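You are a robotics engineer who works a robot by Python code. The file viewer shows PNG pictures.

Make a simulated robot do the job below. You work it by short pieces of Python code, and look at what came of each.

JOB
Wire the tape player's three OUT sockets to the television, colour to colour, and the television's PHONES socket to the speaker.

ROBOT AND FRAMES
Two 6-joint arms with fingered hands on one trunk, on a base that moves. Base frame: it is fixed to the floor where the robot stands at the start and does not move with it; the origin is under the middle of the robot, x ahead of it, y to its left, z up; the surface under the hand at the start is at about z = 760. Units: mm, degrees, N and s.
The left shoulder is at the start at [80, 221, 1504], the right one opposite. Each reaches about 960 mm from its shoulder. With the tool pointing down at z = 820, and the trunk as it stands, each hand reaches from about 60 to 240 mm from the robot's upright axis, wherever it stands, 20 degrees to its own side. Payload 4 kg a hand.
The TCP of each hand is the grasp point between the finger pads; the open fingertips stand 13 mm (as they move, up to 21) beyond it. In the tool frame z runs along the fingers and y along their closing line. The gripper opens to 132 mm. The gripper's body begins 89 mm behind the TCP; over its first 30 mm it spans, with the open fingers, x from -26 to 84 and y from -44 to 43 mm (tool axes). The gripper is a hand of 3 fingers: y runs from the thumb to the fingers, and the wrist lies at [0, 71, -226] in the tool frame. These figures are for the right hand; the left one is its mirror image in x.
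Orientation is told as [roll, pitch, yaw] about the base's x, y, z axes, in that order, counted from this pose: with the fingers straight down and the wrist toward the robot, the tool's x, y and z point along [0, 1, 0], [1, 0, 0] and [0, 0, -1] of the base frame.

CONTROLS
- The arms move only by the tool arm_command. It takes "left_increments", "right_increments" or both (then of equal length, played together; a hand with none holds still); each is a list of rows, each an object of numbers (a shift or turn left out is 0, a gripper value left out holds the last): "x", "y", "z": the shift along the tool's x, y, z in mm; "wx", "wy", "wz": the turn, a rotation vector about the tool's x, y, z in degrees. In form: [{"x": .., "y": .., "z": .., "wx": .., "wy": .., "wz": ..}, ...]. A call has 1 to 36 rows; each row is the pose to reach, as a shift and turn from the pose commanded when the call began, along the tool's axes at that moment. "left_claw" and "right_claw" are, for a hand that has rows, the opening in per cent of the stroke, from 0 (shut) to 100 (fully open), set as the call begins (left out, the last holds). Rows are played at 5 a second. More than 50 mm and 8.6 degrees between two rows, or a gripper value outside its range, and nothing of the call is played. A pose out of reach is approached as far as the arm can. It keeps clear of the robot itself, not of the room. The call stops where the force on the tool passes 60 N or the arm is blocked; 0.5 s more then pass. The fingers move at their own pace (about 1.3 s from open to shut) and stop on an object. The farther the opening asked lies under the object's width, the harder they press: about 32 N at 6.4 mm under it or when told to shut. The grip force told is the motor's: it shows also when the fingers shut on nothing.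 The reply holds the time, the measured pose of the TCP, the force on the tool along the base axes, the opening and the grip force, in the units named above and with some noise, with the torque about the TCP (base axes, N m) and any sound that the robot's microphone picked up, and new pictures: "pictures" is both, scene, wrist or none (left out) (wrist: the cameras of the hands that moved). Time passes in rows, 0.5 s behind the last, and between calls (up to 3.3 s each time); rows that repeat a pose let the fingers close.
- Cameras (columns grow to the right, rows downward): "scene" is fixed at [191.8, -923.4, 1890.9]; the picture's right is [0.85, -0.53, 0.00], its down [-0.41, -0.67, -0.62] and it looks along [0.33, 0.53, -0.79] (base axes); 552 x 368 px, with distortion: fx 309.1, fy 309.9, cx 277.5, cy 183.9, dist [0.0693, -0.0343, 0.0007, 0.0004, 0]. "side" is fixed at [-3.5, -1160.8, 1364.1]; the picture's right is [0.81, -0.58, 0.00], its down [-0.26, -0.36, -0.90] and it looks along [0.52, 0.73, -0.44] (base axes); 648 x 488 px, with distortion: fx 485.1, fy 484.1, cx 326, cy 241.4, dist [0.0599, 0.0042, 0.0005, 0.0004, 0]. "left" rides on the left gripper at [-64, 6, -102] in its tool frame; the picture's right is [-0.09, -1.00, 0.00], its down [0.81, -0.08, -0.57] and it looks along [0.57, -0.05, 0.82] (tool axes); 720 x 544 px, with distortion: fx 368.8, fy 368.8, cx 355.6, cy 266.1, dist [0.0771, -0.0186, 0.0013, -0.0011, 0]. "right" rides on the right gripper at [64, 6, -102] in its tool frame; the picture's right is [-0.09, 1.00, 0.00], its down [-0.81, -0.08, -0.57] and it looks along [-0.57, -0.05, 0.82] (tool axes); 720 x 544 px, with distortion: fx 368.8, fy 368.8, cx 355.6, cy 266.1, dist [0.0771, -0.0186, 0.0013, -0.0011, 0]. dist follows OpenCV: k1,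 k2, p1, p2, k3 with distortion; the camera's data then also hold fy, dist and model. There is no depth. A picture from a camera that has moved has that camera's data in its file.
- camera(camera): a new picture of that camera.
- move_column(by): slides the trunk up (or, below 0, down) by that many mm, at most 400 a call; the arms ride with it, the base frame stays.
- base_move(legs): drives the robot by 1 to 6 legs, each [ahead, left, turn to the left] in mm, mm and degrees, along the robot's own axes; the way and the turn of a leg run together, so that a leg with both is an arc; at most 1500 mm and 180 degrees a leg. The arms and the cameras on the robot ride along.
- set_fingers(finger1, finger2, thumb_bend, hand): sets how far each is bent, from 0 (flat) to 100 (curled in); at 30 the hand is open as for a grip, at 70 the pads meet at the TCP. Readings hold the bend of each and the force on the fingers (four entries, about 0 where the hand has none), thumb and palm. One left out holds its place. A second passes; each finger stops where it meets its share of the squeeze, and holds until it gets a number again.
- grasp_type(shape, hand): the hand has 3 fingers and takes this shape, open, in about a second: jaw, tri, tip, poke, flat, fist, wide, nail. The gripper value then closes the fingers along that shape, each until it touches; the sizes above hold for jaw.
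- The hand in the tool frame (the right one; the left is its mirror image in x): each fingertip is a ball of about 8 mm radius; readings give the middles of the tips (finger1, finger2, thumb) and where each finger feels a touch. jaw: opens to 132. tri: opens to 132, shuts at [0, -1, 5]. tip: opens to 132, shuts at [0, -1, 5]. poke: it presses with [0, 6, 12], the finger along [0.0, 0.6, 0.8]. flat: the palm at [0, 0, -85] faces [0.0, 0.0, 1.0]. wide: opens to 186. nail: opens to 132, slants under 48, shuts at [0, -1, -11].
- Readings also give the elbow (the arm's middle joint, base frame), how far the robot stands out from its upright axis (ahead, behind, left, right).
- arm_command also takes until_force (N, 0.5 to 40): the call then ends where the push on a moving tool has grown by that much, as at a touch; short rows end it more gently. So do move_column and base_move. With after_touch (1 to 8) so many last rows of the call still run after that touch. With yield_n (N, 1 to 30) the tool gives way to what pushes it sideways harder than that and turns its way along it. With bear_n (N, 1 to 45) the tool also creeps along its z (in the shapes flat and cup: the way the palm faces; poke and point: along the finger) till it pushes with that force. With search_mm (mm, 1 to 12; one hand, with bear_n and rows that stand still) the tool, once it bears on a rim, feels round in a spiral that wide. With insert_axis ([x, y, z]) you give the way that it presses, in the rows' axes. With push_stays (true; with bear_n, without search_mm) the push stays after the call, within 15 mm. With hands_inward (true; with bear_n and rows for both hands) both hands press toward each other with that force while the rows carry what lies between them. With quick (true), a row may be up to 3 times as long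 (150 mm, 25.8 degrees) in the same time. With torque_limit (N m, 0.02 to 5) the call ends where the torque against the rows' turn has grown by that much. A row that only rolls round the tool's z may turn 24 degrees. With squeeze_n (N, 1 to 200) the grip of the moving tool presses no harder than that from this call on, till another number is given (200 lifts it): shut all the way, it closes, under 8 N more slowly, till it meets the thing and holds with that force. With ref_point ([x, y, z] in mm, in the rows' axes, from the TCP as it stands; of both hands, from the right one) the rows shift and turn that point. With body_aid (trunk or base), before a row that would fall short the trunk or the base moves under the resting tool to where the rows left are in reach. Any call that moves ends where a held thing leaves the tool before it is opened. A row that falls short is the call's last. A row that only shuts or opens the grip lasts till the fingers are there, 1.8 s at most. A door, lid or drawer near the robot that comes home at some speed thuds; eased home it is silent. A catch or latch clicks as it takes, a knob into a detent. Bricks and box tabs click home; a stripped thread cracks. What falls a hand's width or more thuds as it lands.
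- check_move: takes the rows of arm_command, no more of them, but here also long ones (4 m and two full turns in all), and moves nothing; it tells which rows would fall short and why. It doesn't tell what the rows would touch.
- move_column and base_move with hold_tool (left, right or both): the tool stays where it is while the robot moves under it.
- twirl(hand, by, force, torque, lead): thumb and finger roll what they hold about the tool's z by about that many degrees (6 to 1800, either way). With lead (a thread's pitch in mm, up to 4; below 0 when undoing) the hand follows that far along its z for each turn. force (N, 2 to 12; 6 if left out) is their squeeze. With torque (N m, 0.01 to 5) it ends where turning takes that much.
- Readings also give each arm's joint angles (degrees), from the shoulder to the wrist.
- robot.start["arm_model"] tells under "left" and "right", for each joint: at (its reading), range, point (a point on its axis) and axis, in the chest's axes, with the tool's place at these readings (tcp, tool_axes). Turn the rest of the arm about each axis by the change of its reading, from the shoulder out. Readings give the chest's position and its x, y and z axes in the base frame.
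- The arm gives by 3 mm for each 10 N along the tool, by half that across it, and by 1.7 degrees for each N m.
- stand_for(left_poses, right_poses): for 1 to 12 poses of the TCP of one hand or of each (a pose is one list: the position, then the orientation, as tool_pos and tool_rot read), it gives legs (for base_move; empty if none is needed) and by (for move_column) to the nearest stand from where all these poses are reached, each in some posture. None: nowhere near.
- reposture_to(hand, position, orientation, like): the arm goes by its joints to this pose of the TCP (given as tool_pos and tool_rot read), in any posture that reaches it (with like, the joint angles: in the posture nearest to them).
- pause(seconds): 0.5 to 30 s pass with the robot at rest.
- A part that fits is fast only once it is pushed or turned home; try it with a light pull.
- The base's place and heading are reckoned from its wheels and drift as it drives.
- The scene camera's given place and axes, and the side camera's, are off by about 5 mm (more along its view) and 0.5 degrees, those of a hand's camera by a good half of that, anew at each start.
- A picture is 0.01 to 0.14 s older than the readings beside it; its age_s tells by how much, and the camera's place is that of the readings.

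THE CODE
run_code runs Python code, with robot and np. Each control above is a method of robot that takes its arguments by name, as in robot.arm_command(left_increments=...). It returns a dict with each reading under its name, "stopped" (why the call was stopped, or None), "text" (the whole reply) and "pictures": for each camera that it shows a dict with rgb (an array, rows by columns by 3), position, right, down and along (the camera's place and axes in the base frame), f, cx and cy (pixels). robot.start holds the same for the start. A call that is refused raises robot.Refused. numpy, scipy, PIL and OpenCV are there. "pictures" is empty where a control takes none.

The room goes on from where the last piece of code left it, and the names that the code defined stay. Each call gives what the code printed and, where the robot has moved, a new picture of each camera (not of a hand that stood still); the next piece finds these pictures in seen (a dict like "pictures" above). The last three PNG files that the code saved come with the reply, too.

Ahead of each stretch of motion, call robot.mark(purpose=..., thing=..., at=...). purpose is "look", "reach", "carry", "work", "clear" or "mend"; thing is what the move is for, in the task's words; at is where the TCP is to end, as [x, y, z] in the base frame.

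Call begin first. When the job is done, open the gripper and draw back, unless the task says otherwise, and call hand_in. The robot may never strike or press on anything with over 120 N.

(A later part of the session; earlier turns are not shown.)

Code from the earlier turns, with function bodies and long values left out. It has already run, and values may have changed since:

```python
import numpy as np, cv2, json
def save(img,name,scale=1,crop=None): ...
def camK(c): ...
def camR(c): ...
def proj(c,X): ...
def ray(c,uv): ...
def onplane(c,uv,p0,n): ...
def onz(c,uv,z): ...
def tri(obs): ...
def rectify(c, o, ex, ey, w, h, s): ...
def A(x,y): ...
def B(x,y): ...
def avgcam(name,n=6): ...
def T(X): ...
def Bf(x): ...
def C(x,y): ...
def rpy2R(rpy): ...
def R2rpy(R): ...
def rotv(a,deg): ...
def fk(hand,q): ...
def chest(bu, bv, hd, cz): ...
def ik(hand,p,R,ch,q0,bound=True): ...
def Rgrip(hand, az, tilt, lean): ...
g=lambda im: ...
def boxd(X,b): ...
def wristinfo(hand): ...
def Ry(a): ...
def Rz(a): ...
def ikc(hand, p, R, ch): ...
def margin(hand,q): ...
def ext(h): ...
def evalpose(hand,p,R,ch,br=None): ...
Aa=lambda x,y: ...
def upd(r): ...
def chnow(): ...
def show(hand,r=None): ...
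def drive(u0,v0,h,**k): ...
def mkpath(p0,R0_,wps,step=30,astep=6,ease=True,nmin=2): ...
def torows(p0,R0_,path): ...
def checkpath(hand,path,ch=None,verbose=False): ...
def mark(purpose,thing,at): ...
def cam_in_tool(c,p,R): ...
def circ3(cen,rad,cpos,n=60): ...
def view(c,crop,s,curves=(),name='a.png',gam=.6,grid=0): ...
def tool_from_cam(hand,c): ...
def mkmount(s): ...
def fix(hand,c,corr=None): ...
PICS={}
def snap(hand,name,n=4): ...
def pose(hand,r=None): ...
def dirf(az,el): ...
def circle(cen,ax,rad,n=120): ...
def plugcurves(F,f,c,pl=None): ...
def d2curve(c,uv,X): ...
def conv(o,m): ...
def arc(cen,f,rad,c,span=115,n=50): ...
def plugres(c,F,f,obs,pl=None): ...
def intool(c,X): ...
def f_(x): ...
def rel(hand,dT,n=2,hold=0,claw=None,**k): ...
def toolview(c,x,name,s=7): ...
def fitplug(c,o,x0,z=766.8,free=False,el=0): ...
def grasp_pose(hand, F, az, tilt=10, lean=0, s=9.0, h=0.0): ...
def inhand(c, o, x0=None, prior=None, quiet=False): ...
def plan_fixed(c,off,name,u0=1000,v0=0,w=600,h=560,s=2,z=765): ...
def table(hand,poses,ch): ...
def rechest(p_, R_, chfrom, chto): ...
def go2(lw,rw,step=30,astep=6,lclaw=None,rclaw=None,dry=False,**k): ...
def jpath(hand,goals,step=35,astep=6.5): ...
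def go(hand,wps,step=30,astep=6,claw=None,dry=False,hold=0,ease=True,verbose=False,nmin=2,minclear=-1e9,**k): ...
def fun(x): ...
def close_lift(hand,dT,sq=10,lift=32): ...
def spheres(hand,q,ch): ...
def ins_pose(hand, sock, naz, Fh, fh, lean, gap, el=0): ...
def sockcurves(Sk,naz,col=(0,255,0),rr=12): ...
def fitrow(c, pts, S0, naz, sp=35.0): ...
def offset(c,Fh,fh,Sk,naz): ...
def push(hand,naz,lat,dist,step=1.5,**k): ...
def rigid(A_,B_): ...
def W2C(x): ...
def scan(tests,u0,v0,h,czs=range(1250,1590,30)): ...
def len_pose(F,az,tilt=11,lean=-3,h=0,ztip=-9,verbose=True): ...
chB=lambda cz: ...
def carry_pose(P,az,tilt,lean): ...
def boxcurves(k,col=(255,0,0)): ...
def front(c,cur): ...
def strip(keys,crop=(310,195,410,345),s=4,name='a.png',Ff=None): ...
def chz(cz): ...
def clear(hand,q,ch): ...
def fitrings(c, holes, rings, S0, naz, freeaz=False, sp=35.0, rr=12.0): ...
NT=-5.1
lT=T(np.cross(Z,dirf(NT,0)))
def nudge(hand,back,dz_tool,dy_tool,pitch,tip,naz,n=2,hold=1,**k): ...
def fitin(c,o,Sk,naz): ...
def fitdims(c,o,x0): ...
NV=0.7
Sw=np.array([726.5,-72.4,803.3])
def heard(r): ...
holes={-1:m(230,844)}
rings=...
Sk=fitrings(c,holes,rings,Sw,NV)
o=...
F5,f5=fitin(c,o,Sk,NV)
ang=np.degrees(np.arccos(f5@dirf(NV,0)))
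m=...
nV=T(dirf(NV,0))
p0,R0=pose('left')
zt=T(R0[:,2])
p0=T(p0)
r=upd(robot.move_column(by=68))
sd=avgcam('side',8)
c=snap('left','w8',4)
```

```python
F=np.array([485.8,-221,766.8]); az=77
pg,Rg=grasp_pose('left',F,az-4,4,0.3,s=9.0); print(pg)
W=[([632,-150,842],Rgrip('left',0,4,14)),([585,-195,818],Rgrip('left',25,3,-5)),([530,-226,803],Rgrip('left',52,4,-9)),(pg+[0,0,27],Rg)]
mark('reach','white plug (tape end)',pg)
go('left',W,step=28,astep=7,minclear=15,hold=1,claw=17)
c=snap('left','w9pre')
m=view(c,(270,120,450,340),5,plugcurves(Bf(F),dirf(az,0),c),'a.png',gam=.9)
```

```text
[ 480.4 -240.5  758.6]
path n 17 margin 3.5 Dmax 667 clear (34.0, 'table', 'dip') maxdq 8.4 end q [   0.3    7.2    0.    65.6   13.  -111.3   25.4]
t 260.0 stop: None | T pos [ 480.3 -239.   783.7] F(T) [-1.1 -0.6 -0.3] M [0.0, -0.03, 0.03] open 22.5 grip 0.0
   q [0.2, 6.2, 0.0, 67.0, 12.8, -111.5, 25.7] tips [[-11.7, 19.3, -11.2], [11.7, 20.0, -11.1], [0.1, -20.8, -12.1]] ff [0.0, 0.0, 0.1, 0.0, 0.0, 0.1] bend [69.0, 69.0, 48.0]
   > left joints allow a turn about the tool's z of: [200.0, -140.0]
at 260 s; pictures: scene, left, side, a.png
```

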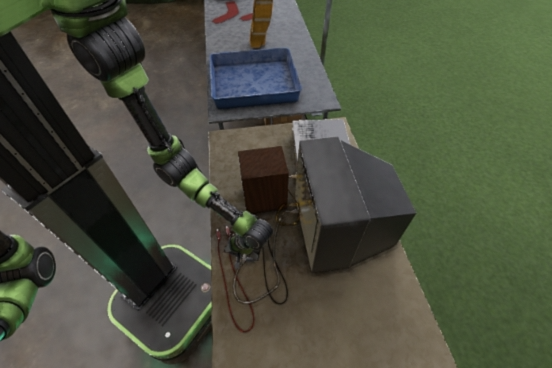

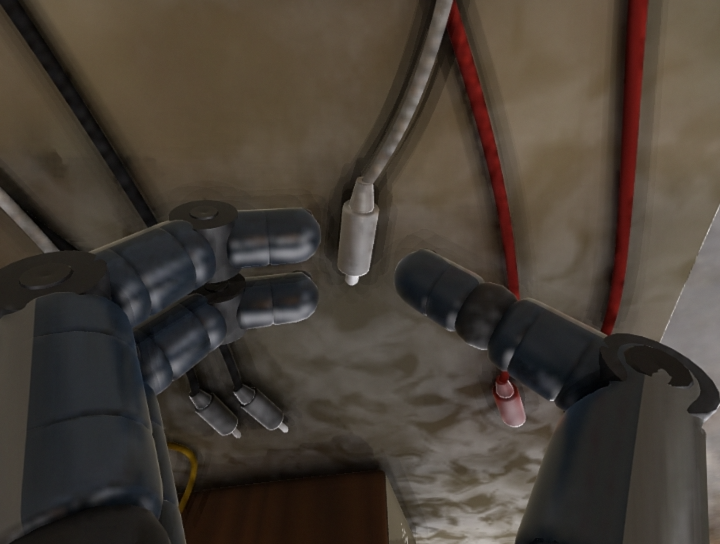

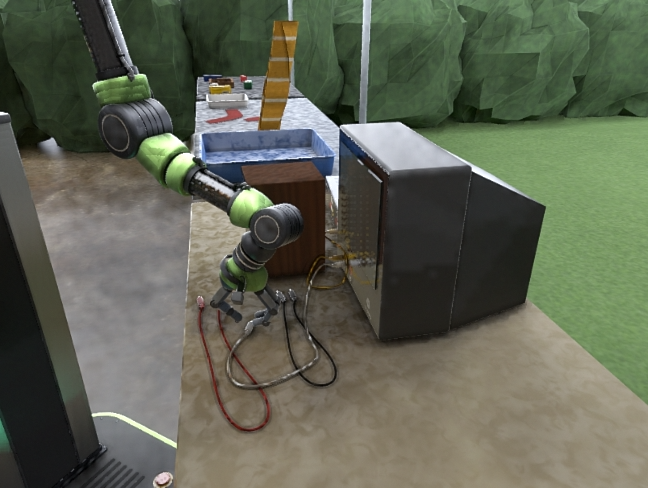

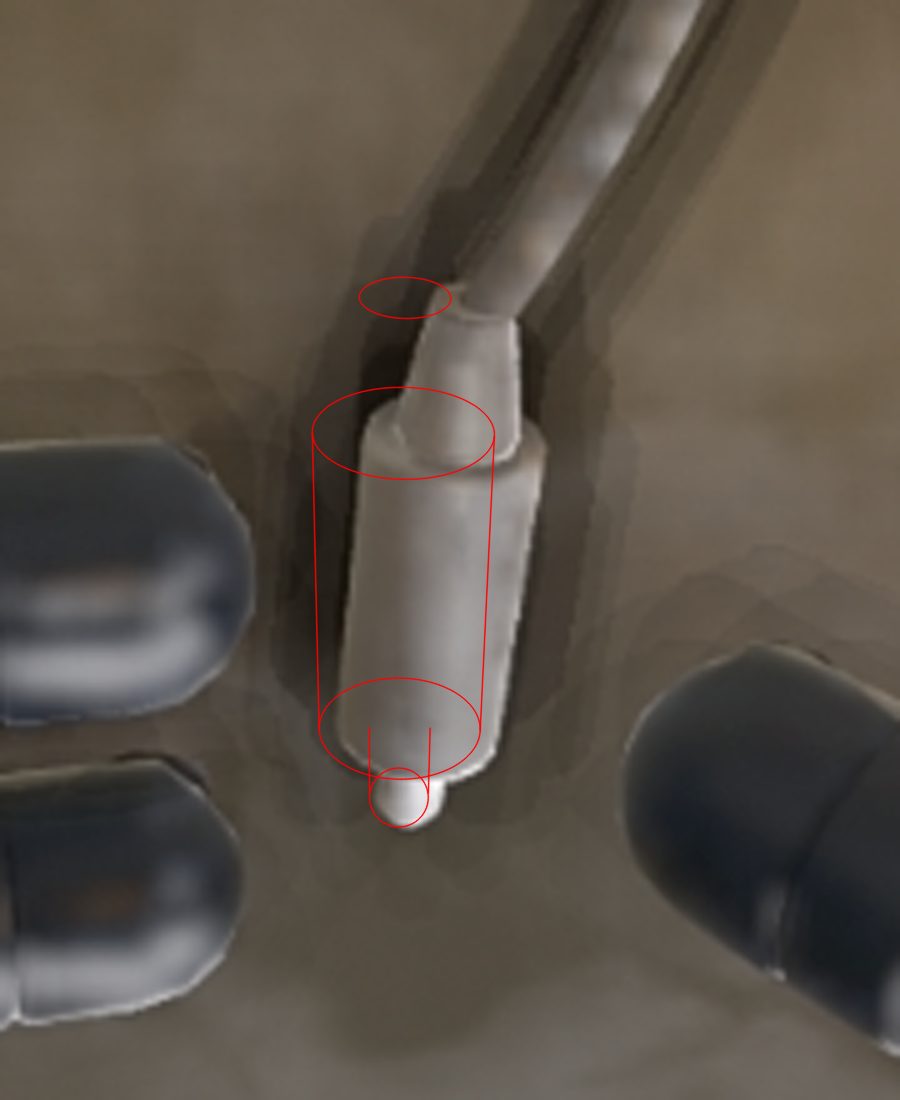

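```python
c=PICS['w9pre']
o={'S':[m(358,470),m(347,600),m(337,720),m(544,470),m(521,600),m(499,740)],'F':[m(347,752),m(372,773),m(450,783),m(480,770)],'B':[m(375,410),m(535,432),m(460,482)],'E':[m(432,300),m(470,322),m(515,320)],'T':[m(406,829),m(378,812),m(438,812)]}
F,az,el=fitplug(c,o,[485,-221,73])
pg,Rg=grasp_pose('left',F,az-4,4,0.3,s=9.3); print(pg)
go('left',[(pg+[0,0,14],Rg),(pg+[0,0,3.5],Rg)],step=10,hold=1)
c=snap('left','w9pre2')
print(T(c['tool'][0]))
m=view(c,(270,180,450,340),6,plugcurves(Bf(F),dirf(az,0),c),'a.png',gam=.9)
```

```text
plug F [ 484.5 -220.3  766.8] az 71.9 el 0.0 maxres 0.86
[ 477.3 -239.5  758.6]
path n 5 margin 4.1 Dmax 661 clear (10.5, 'table', 'dip') maxdq 2.5 end q [  -0.8    8.9    0.    59.2   10.1 -107.5   20.6]
t 261.3 stop: None | T pos [ 476.6 -239.   762.7] F(T) [-0.2 -0.2 -0.2] M [-0.01, 0.01, -0.02] open 22.5 grip 0.1
   q [-0.8, 7.9, 0.0, 61.1, 10.0, -108.1, 20.7] tips [[-11.7, 19.3, -11.2], [11.7, 20.0, -11.1], [0.1, -20.8, -12.1]] ff [0.1, 0.0, 0.0, 0.0, 0.0, 0.0] bend [69.0, 69.0, 48.0]
   > left joints allow a turn about the tool's z of: [200.0, -150.0]
[ 476.4 -240.7  763.1]
at 261 s; pictures: scene, left, side, a.png
```

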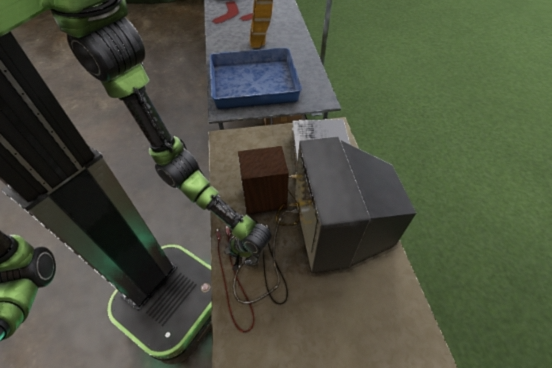

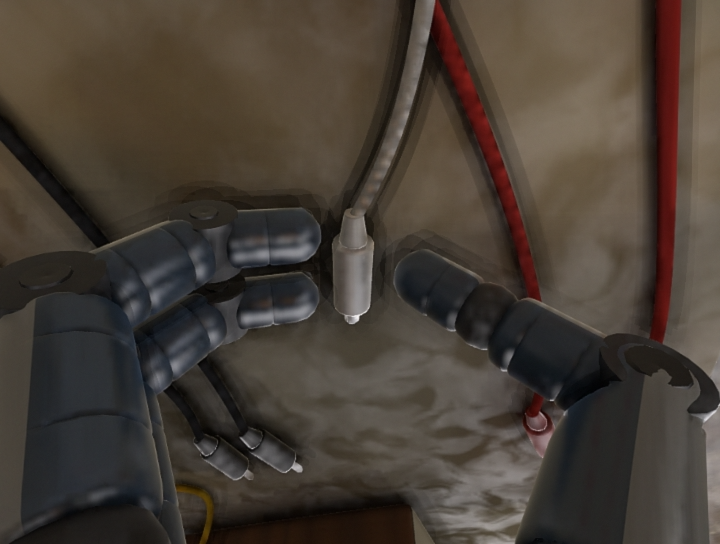

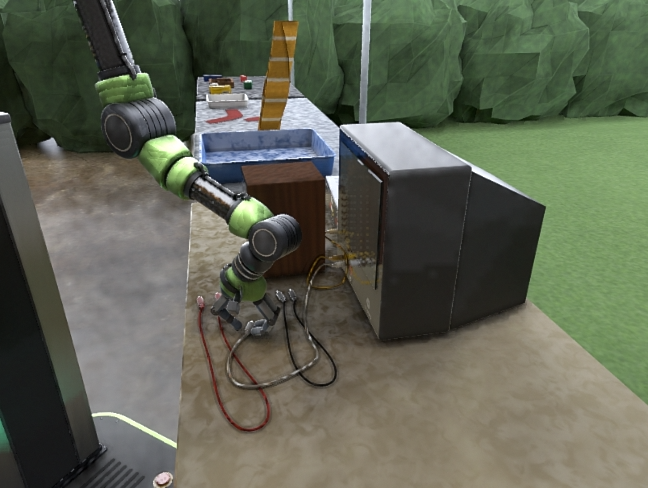

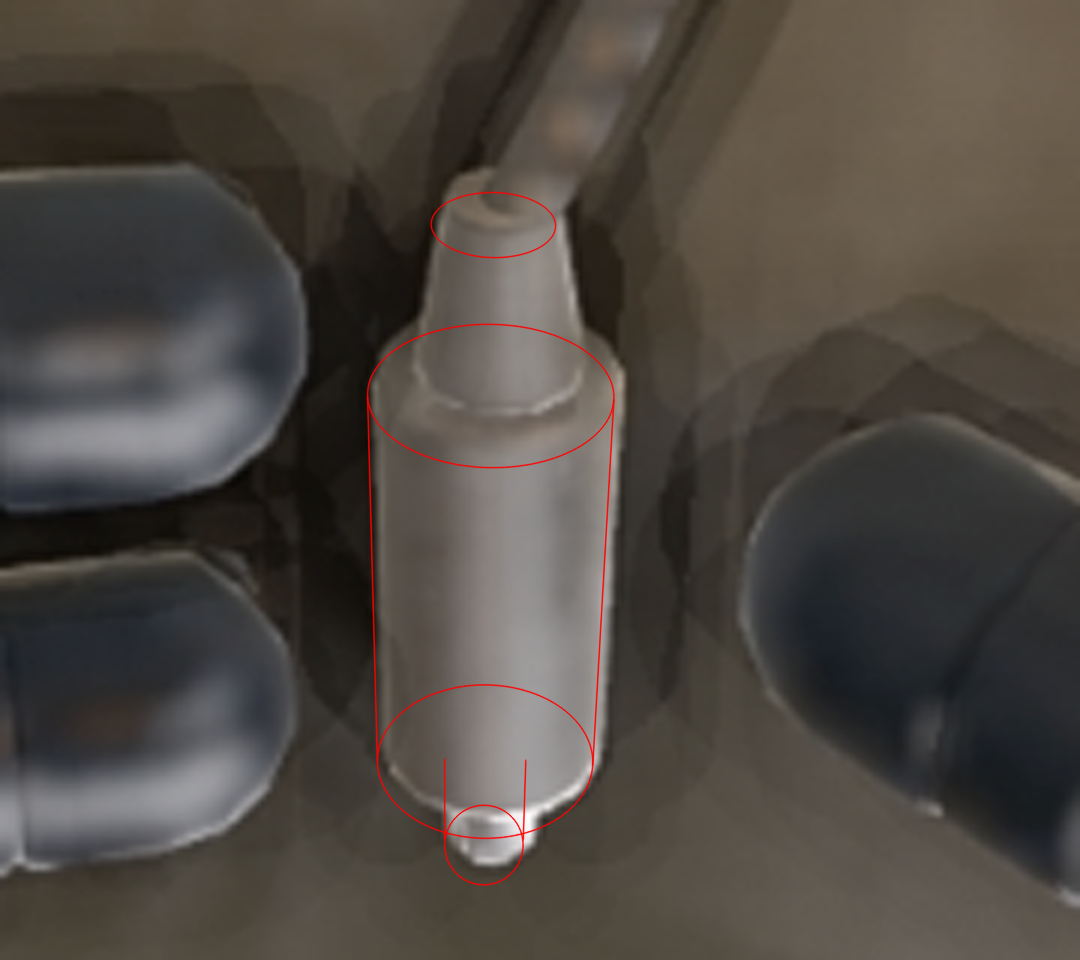

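```python
close_lift('left',T(dirf(az-90,0))*1.1+[0,0,-3.9],sq=11)
mark('carry','white plug to tape player OUT',[722,143,801])
rel('left',[0,0,22],n=3)
c=snap('left','w9lift',6)
m=view(c,(310,195,410,345),8,(),'a.png',gam=.8)
```

```text
t 262.4 stop: None | T pos [ 479.4 -240.   758.7] F(T) [-1.1  0.4  4.1] M [0.02, 0.06, -0.02] open 22.7 grip 0.1
   q [-0.7, 8.7, 0.0, 59.1, 9.9, -107.1, 20.3] tips [[-11.7, 19.3, -11.2], [11.7, 20.0, -11.1], [-0.6, -19.1, -12.6]] ff [0.0, 0.0, 0.0, 0.0, 3.5, 0.0] bend [69.0, 69.0, 48.0]
   > left_mean force: [-0.65, 0.56, 3.45]
   > left_touch: [-, -, [-4.7, -18.9, -2.2]]
   > right_mean force: [0.12, 0.0, -0.03]
   > left joints allow a turn about the tool's z of: [200.0, -150.0]
t 264.2 stop: None | T pos [ 477.8 -240.   757.8] F(T) [-0.6  0.3  3.2] M [-0.01, 0.01, 0.0] open 7.1 grip 11.4
   q [-0.7, 8.6, 0.0, 59.1, 9.9, -106.8, 20.4] tips [[-11.8, 10.7, -11.0], [11.9, 11.7, -10.9], [-0.3, -11.5, -13.6]] ff [4.1, 5.8, 0.0, 0.0, 9.6, 0.1] bend [73.0, 73.0, 55.0]
   > left_mean force: [-0.05, 0.23, 1.44]
   > left_touch: [[-11.0, 5.1, -9.9], [11.3, 6.2, -10.0], [0.6, -5.6, -10.7]]
   > right_mean force: [0.39, 0.07, -0.11]
   > left joints allow a turn about the tool's z of: [200.0, -150.0]
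t 265.4 stop: None | T pos [ 477.  -239.3  776.8] F(T) [ 0.8  0.7 -1. ] M [0.01, -0.03, -0.02] open 6.8 grip 11.4
   q [-0.9, 6.7, 0.0, 65.3, 10.2, -111.1, 21.3] tips [[-11.8, 10.7, -11.0], [11.9, 11.7, -10.9], [-0.3, -11.5, -13.6]] ff [3.6, 4.5, 0.1, 0.0, 7.9, 0.1] bend [73.0, 73.0, 55.0]
   > left_touch: [[-10.8, 5.2, -10.2], [11.0, 5.3, -8.3], [0.0, -6.3, -9.9]]
   > left joints allow a turn about the tool's z of: [200.0, -150.0]
at 265 s; pictures: scene, left, side, a.png
```

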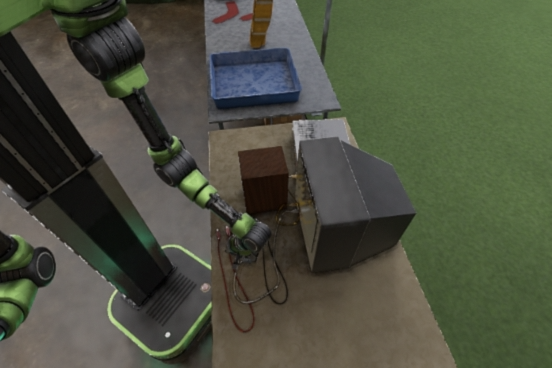

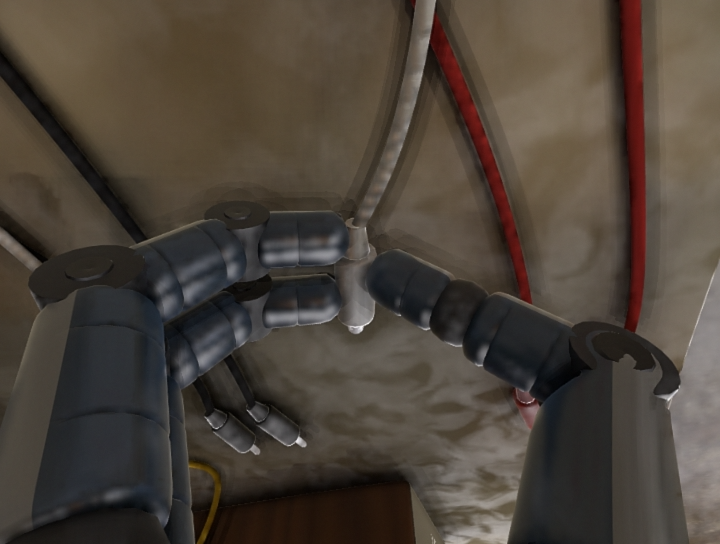

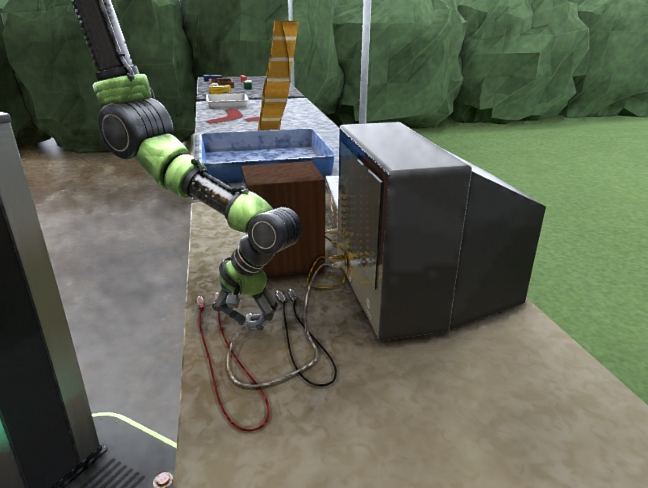

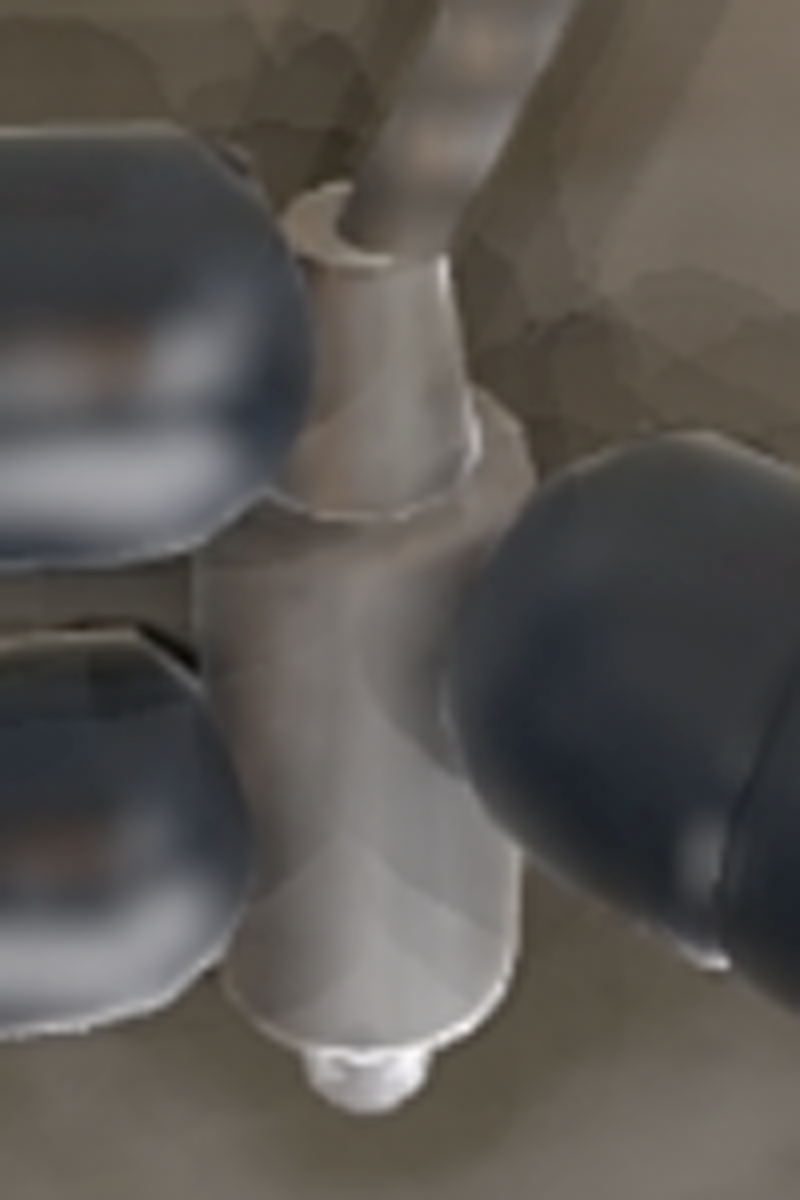

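```python
c=PICS['w9lift']
o={'S':[m(194,580),m(199,660),m(222,960),m(534,470),m(522,870),m(520,940)],'F':[m(240,1010),m(290,1042),m(370,1052),m(440,1042),m(495,1003)],'B':[m(505,402),m(380,560)],'T':[m(367,1113),m(315,1085),m(420,1085)],'E':[m(283,228),m(320,262),m(370,269)]}
Fh,fh=inhand(c,o,prior=(-8,1.0,4,2))
W=[([510,-228,812],Rgrip('left',76,4,-14)),([590,-190,890],Rgrip('left',95,3,-35)),([665,-125,985],Rgrip('left',114,2,-51)),([692,-75,1042],Rgrip('left',124,2,-55))]
go('left',W,step=20,astep=5,minclear=6,hold=1)
c=snap('left','wg1')
sd=avgcam('side',4); view(sd,(220,110,400,380),4,(),'b.png',gam=.8);
sc=avgcam('scene',8); ms=view(sc,(220,110,330,300),6,(),'a.png',gam=.7)
```

```text
in hand F [21.2 -2.  -6.7] yaw -5.5 pitch 4.6 zc -8.4 sd [0.4 0.1 0.4 0.2 0.4] maxres 0.74 tip [31.1 -2.9 -5.9]
path n 23 margin 4.4 Dmax 639 clear (10.9, 'tv', 'dip') maxdq 5.4 end q [  17.4   -0.3    0.   111.9  -13.7 -104.4   54.8]
t 270.6 stop: None | T pos [ 694.3  -73.3 1039.6] F(T) [-0.6  0.2  0.1] M [0.04, -0.01, -0.04] open 6.6 grip 5.1
   q [18.2, -0.7, 0.0, 112.1, -13.5, -104.2, 53.9] tips [[-11.8, 10.7, -11.0], [12.2, 10.7, -10.5], [-0.2, -11.9, -12.0]] ff [1.5, 2.2, 0.0, 0.0, 3.8, 0.1] bend [73.0, 73.0, 55.0]
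   > left_touch: [[-11.4, 5.4, -9.3], [10.7, 5.3, -7.8], [0.1, -5.9, -9.2]]
   > left joints allow a turn about the tool's z of: [30.0, -110.0]
at 271 s; pictures: scene, left, side, b.png, a.png
```

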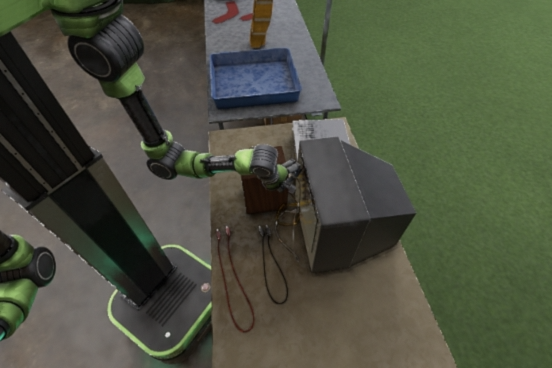

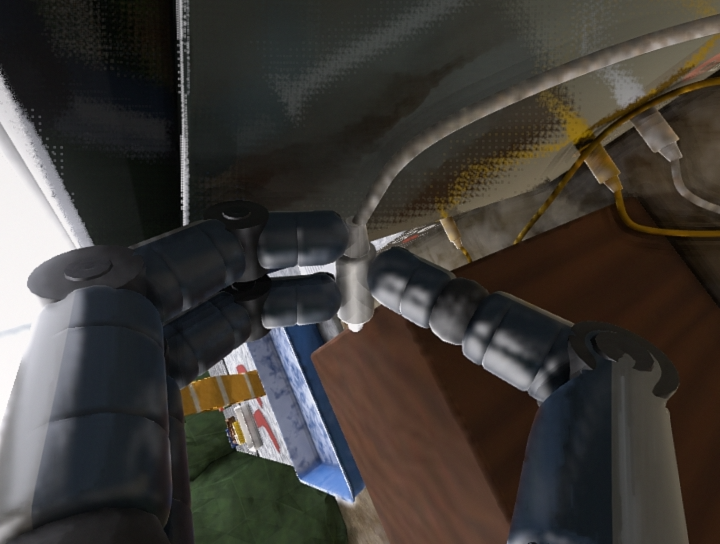

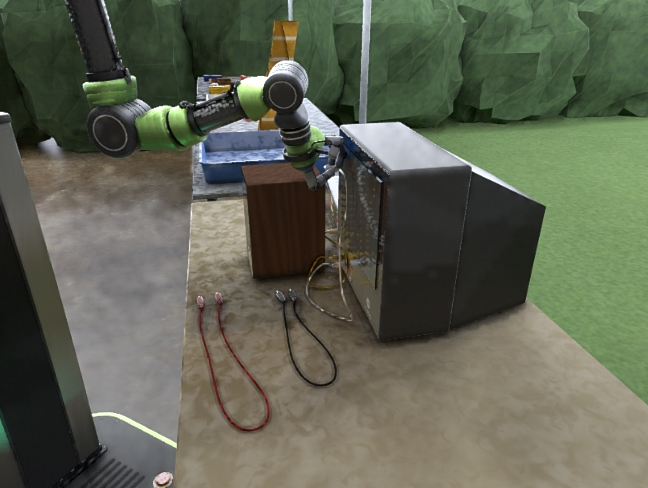

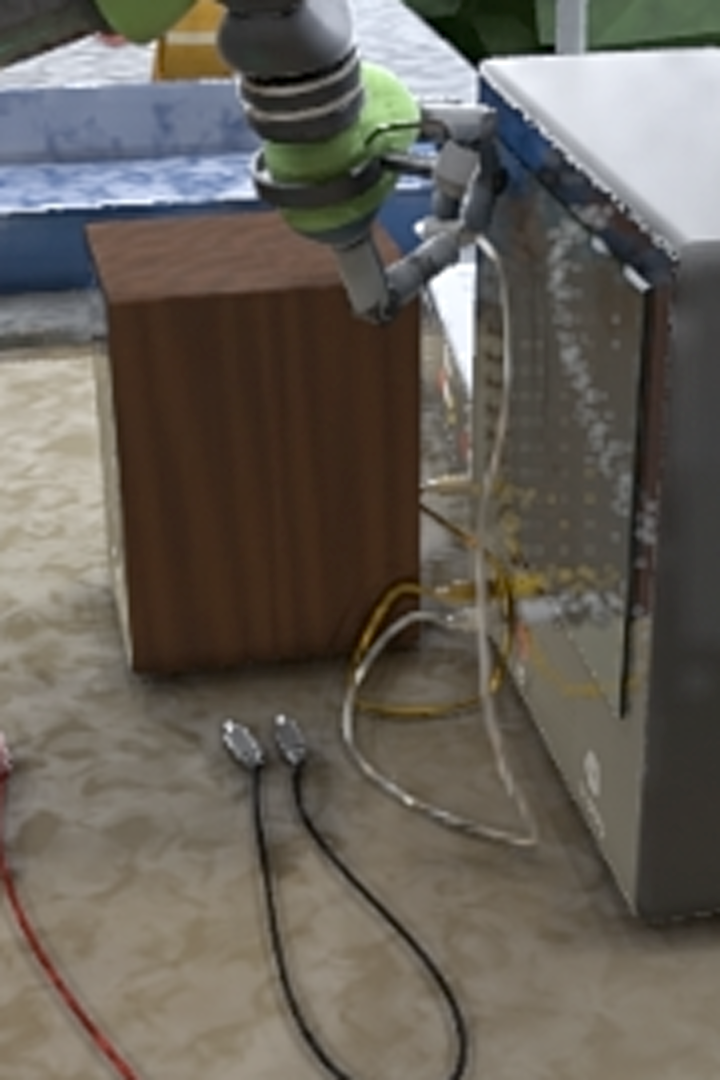

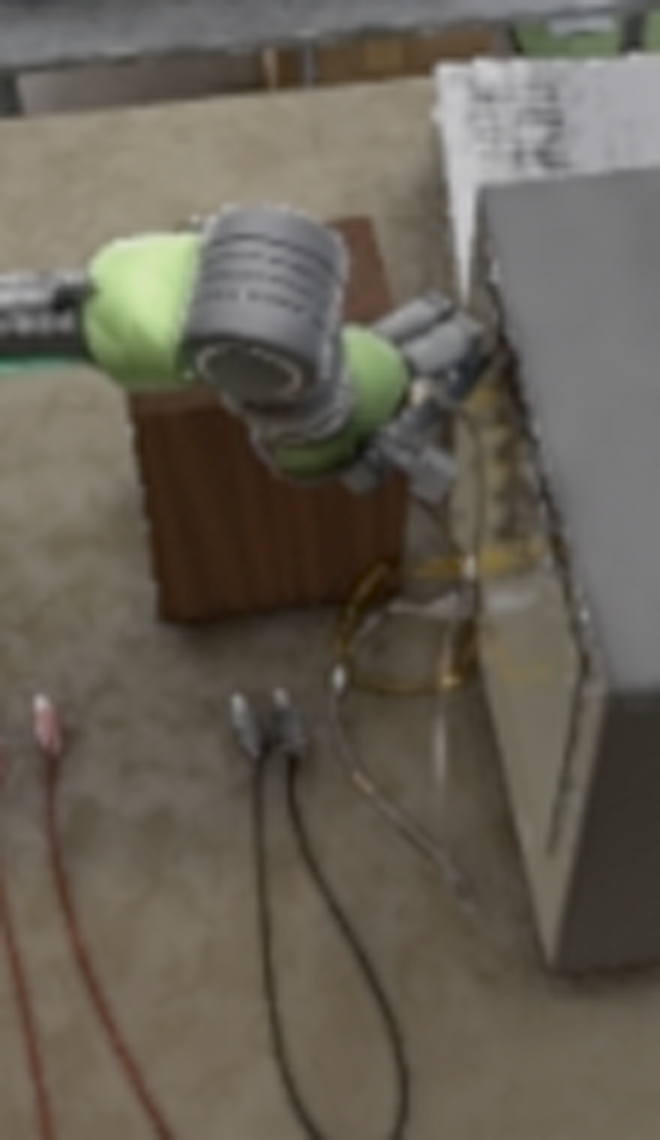

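```python
W=[([693,0,1041],Rgrip('left',124,2,-55)),([696,70,1041],Rgrip('left',120,2,-55)),([712,130,1038],Rgrip('left',100,2,-53)),([718,172,1015],Rgrip('left',75,2,-48))]
go('left',W,step=17,astep=5,minclear=6,squeeze_n=10)
c=snap('left','wg2')
strip(['w9lift','wg1','wg2'],Ff=(Fh,fh),name='a.png')
sd=avgcam('side',4); view(sd,(220,110,400,380),4,(),'b.png',gam=.8);
```

```text
path n 20 margin 11.0 Dmax 511 clear (9.0, 'tv', 'dip') maxdq 8.5 end q [  71.1    6.5    0.   101.9    4.6 -101.8  -42.6]
t 276.2 stop: None | T pos [ 719.4  172.4 1014.4] F(T) [0.5 0.5 0.2] M [-0.0, -0.02, -0.03] open 6.6 grip 5.0
   q [71.7, 6.4, 0.0, 102.3, 4.7, -102.0, -42.9] tips [[-12.7, 10.5, -9.9], [12.2, 10.7, -10.5], [-0.2, -11.9, -12.0]] ff [1.4, 2.3, 0.0, 0.0, 3.7, 0.0] bend [73.0, 73.0, 55.0]
   > left_touch: [[-11.1, 5.3, -8.3], [11.1, 5.3, -7.9], [0.8, -5.8, -8.7]]
   > left joints allow a turn about the tool's z of: [110.0, -220.0]
at 276 s; pictures: scene, left, side, a.png, b.png
```

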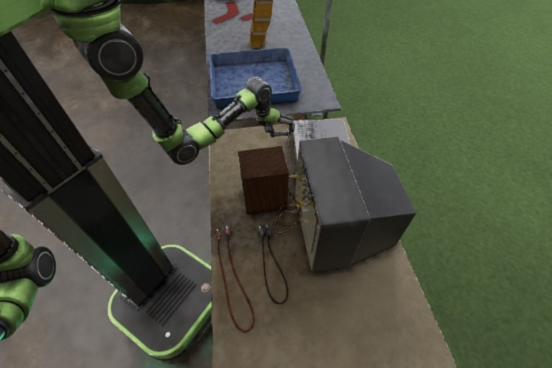

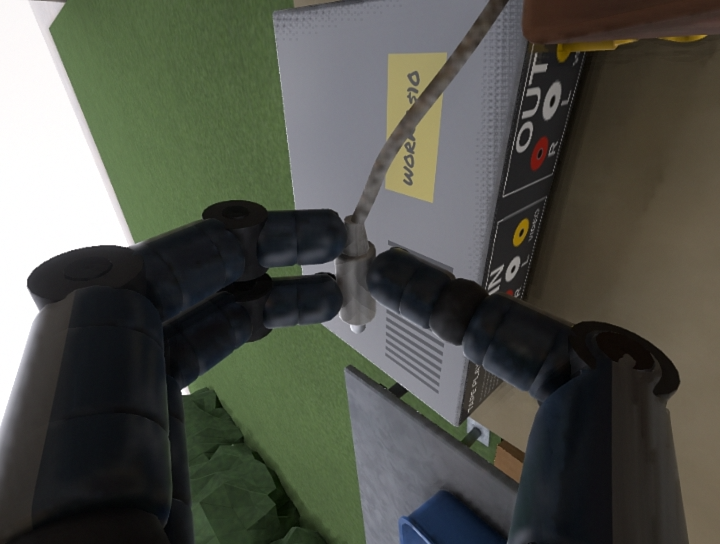

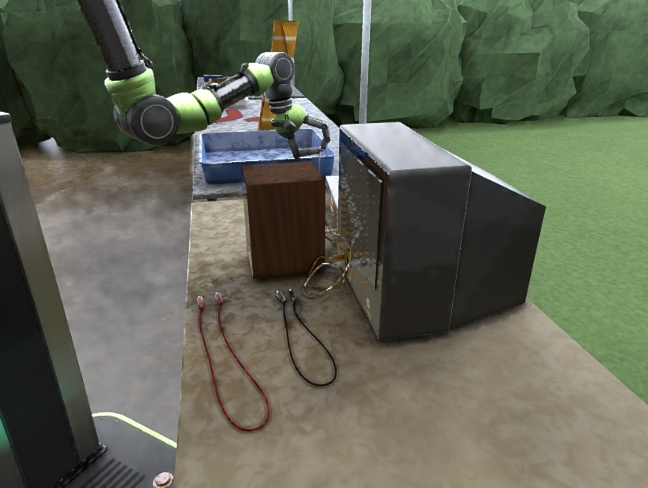

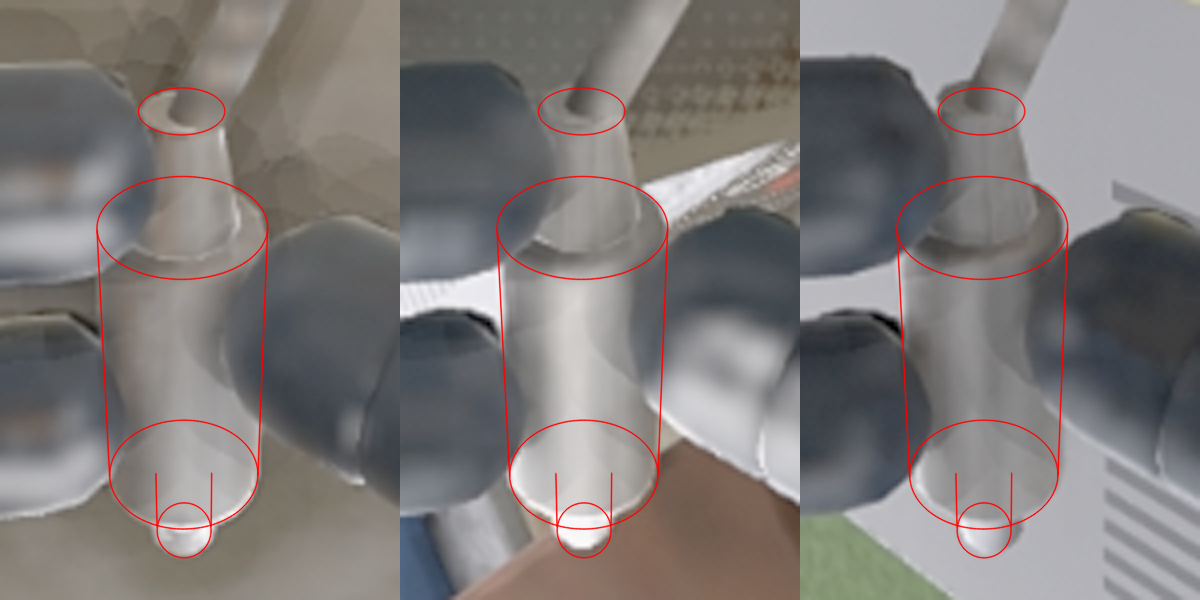

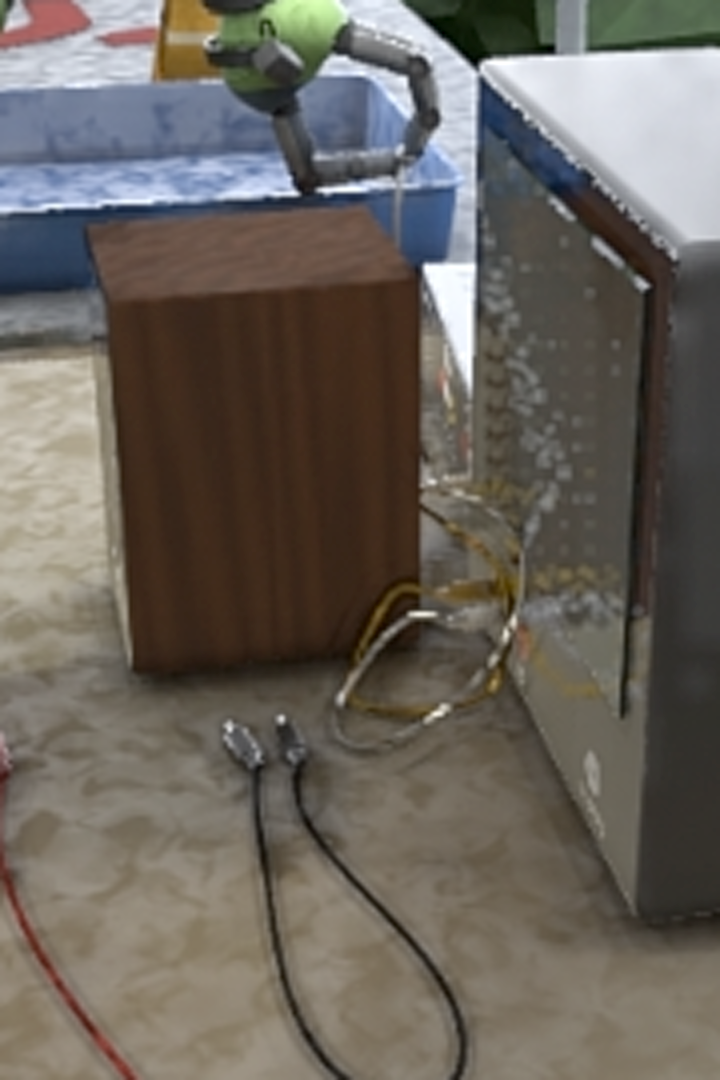

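```python
Fh=Fh+np.array([0.3,-0.2,1.3])
Sy=np.array([751.9,109.0,803.7]); Stw=Sy+lT*35; Str=Sy+lT*70
pS,RS=ins_pose('left',Stw+lT*22+[0,0,6],NT,Fh,fh,-37,22); print(pS)
W=[([708,245,950],Rgrip('left',70,2,-47)),([692,298,875],Rgrip('left',62,2,-44)),([695,235,865],Rgrip('left',28,3,-38)),(pS+[0,0,62],RS)]
go('left',W,step=20,astep=6,dry=True,verbose=True)
table('left',[('g14',*ins_pose('left',Stw,NT,Fh,fh,-37,14)),('g0',*ins_pose('left',Stw,NT,Fh,fh,-37,0))],chz(1452))
```

```text
[713.7 165.2 804.2]
0 [ 718.8  179.2 1009.8] [  72.     7.     0.   100.3    4.6 -100.9  -43.8] 518 (59.9, 'spk', 'thumbdip')
1 [717.  194.4 998.1] [ 74.    8.    0.   97.2   4.7 -99.1 -46.9] 532 (61.2, 'spk', 'cam')
2 [715.1 208.9 985.9] [ 75.8   9.    0.   93.9   4.9 -97.1 -50. ] 545 (57.6, 'spk', 'cam')
3 [712.8 222.8 973.2] [ 77.6  10.1   0.   90.4   5.  -95.1 -52.9] 559 (58.4, 'spk', 'cam')
4 [710.2 235.9 960. ] [ 79.2  11.2   0.   86.8   5.1 -92.9 -55.7] 573 (63.2, 'spk', 'cam')
5 [707.1 248.3 946.2] [ 80.7  12.4   0.   82.9   5.  -90.7 -58.6] 588 (71.4, 'spk', 'cam')
6 [703.2 262.1 928.9] [ 82.3  14.1   0.   77.9   4.7 -87.9 -62.1] 605 (84.5, 'spk', 'cam')
7 [698.9 276.2 909.8] [ 83.8  16.2   0.   72.1   4.4 -84.6 -65.5] 625 (100.6, 'spk', 'cam')
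8 [695.1 288.4 892.1] [ 85.1  18.3   0.   66.2   4.1 -81.4 -68.7] 642 (96.2, 'tape', 'dip')
9 [692.5 296.3 879.2] [ 85.8  20.2   0.   61.4   3.6 -78.8 -71.2] 655 (87.1, 'tape', 'dip')
10 [692.  297.6 874. ] [ 85.9  21.6   0.   58.6   3.1 -77.7 -74.2] 663 (83.0, 'tape', 'dip')
11 [691.9 292.4 871.2] [ 85.4  22.8   0.   56.6   2.2 -77.  -79.2] 667 (80.0, 'tape', 'dip')
12 [691.9 282.4 868.9] [ 84.4  23.3   0.   55.8   1.4 -76.6 -83.6] 669 (77.1, 'tape', 'dip')
13 [692.1 269.6 867.1] [ 83.1  23.3   0.   55.6   0.5 -76.5 -87.7] 670 (74.5, 'tape', 'dip')
14 [692.7 255.6 865.8] [ 81.6  23.3   0.   55.8  -0.4 -76.6 -91.6] 669 (72.0, 'tape', 'dip')
15 [693.9 242.2 865.1] [ 79.9  23.4   0.   55.7  -1.2 -76.6 -95.4] 669 (69.7, 'tape', 'dip')
16 [695.8 231.1 865. ] [ 78.6  23.8   0.   55.3  -1.6 -76.1 -99.6] 670 (68.1, 'tape', 'dip')
17 [698.  220.5 865. ] [  77.5   24.     0.    55.    -1.1  -75.1 -104.2] 671 (67.1, 'tape', 'dip')
18 [700.4 209.8 865.1] [  76.4   24.2    0.    54.5   -0.6  -74.2 -108.8] 672 (61.8, 'spk', 'dip')
19 [703.  199.  865.2] [  75.2   24.6    0.    54.     0.   -73.3 -113.3] 673 (52.1, 'spk', 'dip')
20 [706.  188.1 865.4] [  73.9   25.     0.    53.3    0.7  -72.3 -117.8] 675 (42.7, 'spk', 'dip')
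21 [709.4 177.2 865.7] [  72.5   25.5    0.    52.6    1.3  -71.5 -122.3] 676 (33.9, 'spk', 'dip')
22 [712.3 169.  866. ] [  71.4   26.     0.    51.9    1.8  -70.8 -125.6] 678 (27.9, 'spk', 'dip')
23 [713.7 165.2 866.2] [  70.9   26.2    0.    51.6    2.1  -70.5 -127.1] 679 (25.3, 'spk', 'dip')
path n 24 margin 14.1 Dmax 679 clear (25.3, 'spk', 'dip') maxdq 5.9 end q [  70.9   26.2    0.    51.6    2.1  -70.5 -127.1]
   g14 [  68.3   25.5    0.    51.7    1.7  -69.8 -124.4] m 39 D 678 (10.8, 'spk', 'knuckle')
   g0 [  67.5   28.3    0.    47.1    1.6  -68.  -123.6] m 40 D 688 (4.0, 'tape', 'dip')
at 276 s; pictures: none, as the robot has not moved
```

```python
mark('carry','white plug to tape player OUT',ins_pose('left',Stw,NT,Fh,fh,-37,14)[0])
go('left',W,step=20,astep=6,minclear=10)
r=upd(robot.move_column(by=-62)); show('left'); print(r['chest position'])
c=snap('left','wt1',8)
cur=plugcurves(c['tool'][0]+c['tool'][1]@Fh,c['tool'][1]@fh,c)
for i in range(3): cur+=sockcurves(Sy+lT*35*i,NT)
m=view(c,(220,180,500,420),5,cur,'a.png',gam=.55)
sd=avgcam('side',4); view(sd,(260,220,380,330),8,(),'b.png',gam=.8);
```

```text
path n 24 margin 14.1 Dmax 679 clear (25.3, 'spk', 'dip') maxdq 5.9 end q [  70.9   26.2    0.    51.6    2.1  -70.5 -127.1]
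t 281.6 stop: None | T pos [713.6 165.5 863. ] F(T) [ 0.1  0.3 -0.5] M [-0.02, -0.02, 0.0] open 6.9 grip 6.1
   q [71.5, 26.1, 0.0, 51.9, 2.7, -70.9, -128.1] tips [[-11.7, 10.1, -12.5], [12.2, 10.3, -11.5], [-0.5, -12.8, -12.7]] ff [1.3, 2.2, 0.0, 0.0, 3.6, 0.0] bend [74.0, 73.0, 55.0]
   > left_touch: [[-10.8, 4.0, -8.2], [8.6, 4.3, -7.4], [0.5, -6.2, -9.2]]
   > left joints allow a turn about the tool's z of: [30.0, -40.0]
t 283.0 stop: None | T pos [713.3 165.1 802.9] F(T) [ 0.9 -0.5  0.6] M [0.02, -0.0, 0.02] open 6.4 grip 6.2
   q [71.5, 26.2, 0.0, 51.2, 2.7, -70.4, -128.0] tips [[-11.8, 10.4, -11.0], [11.7, 11.3, -10.6], [0.8, -12.5, -13.7]] ff [1.2, 2.6, 0.0, 0.1, 3.7, 0.0] bend [73.0, 73.0, 55.0]
   > left_touch: [[-9.9, 4.7, -7.0], [8.9, 5.3, -6.8], [1.0, -6.2, -9.6]]
[-15.9, -137.3, 1453.5]
at 283 s; pictures: scene, right, left, side, a.png, b.png
```

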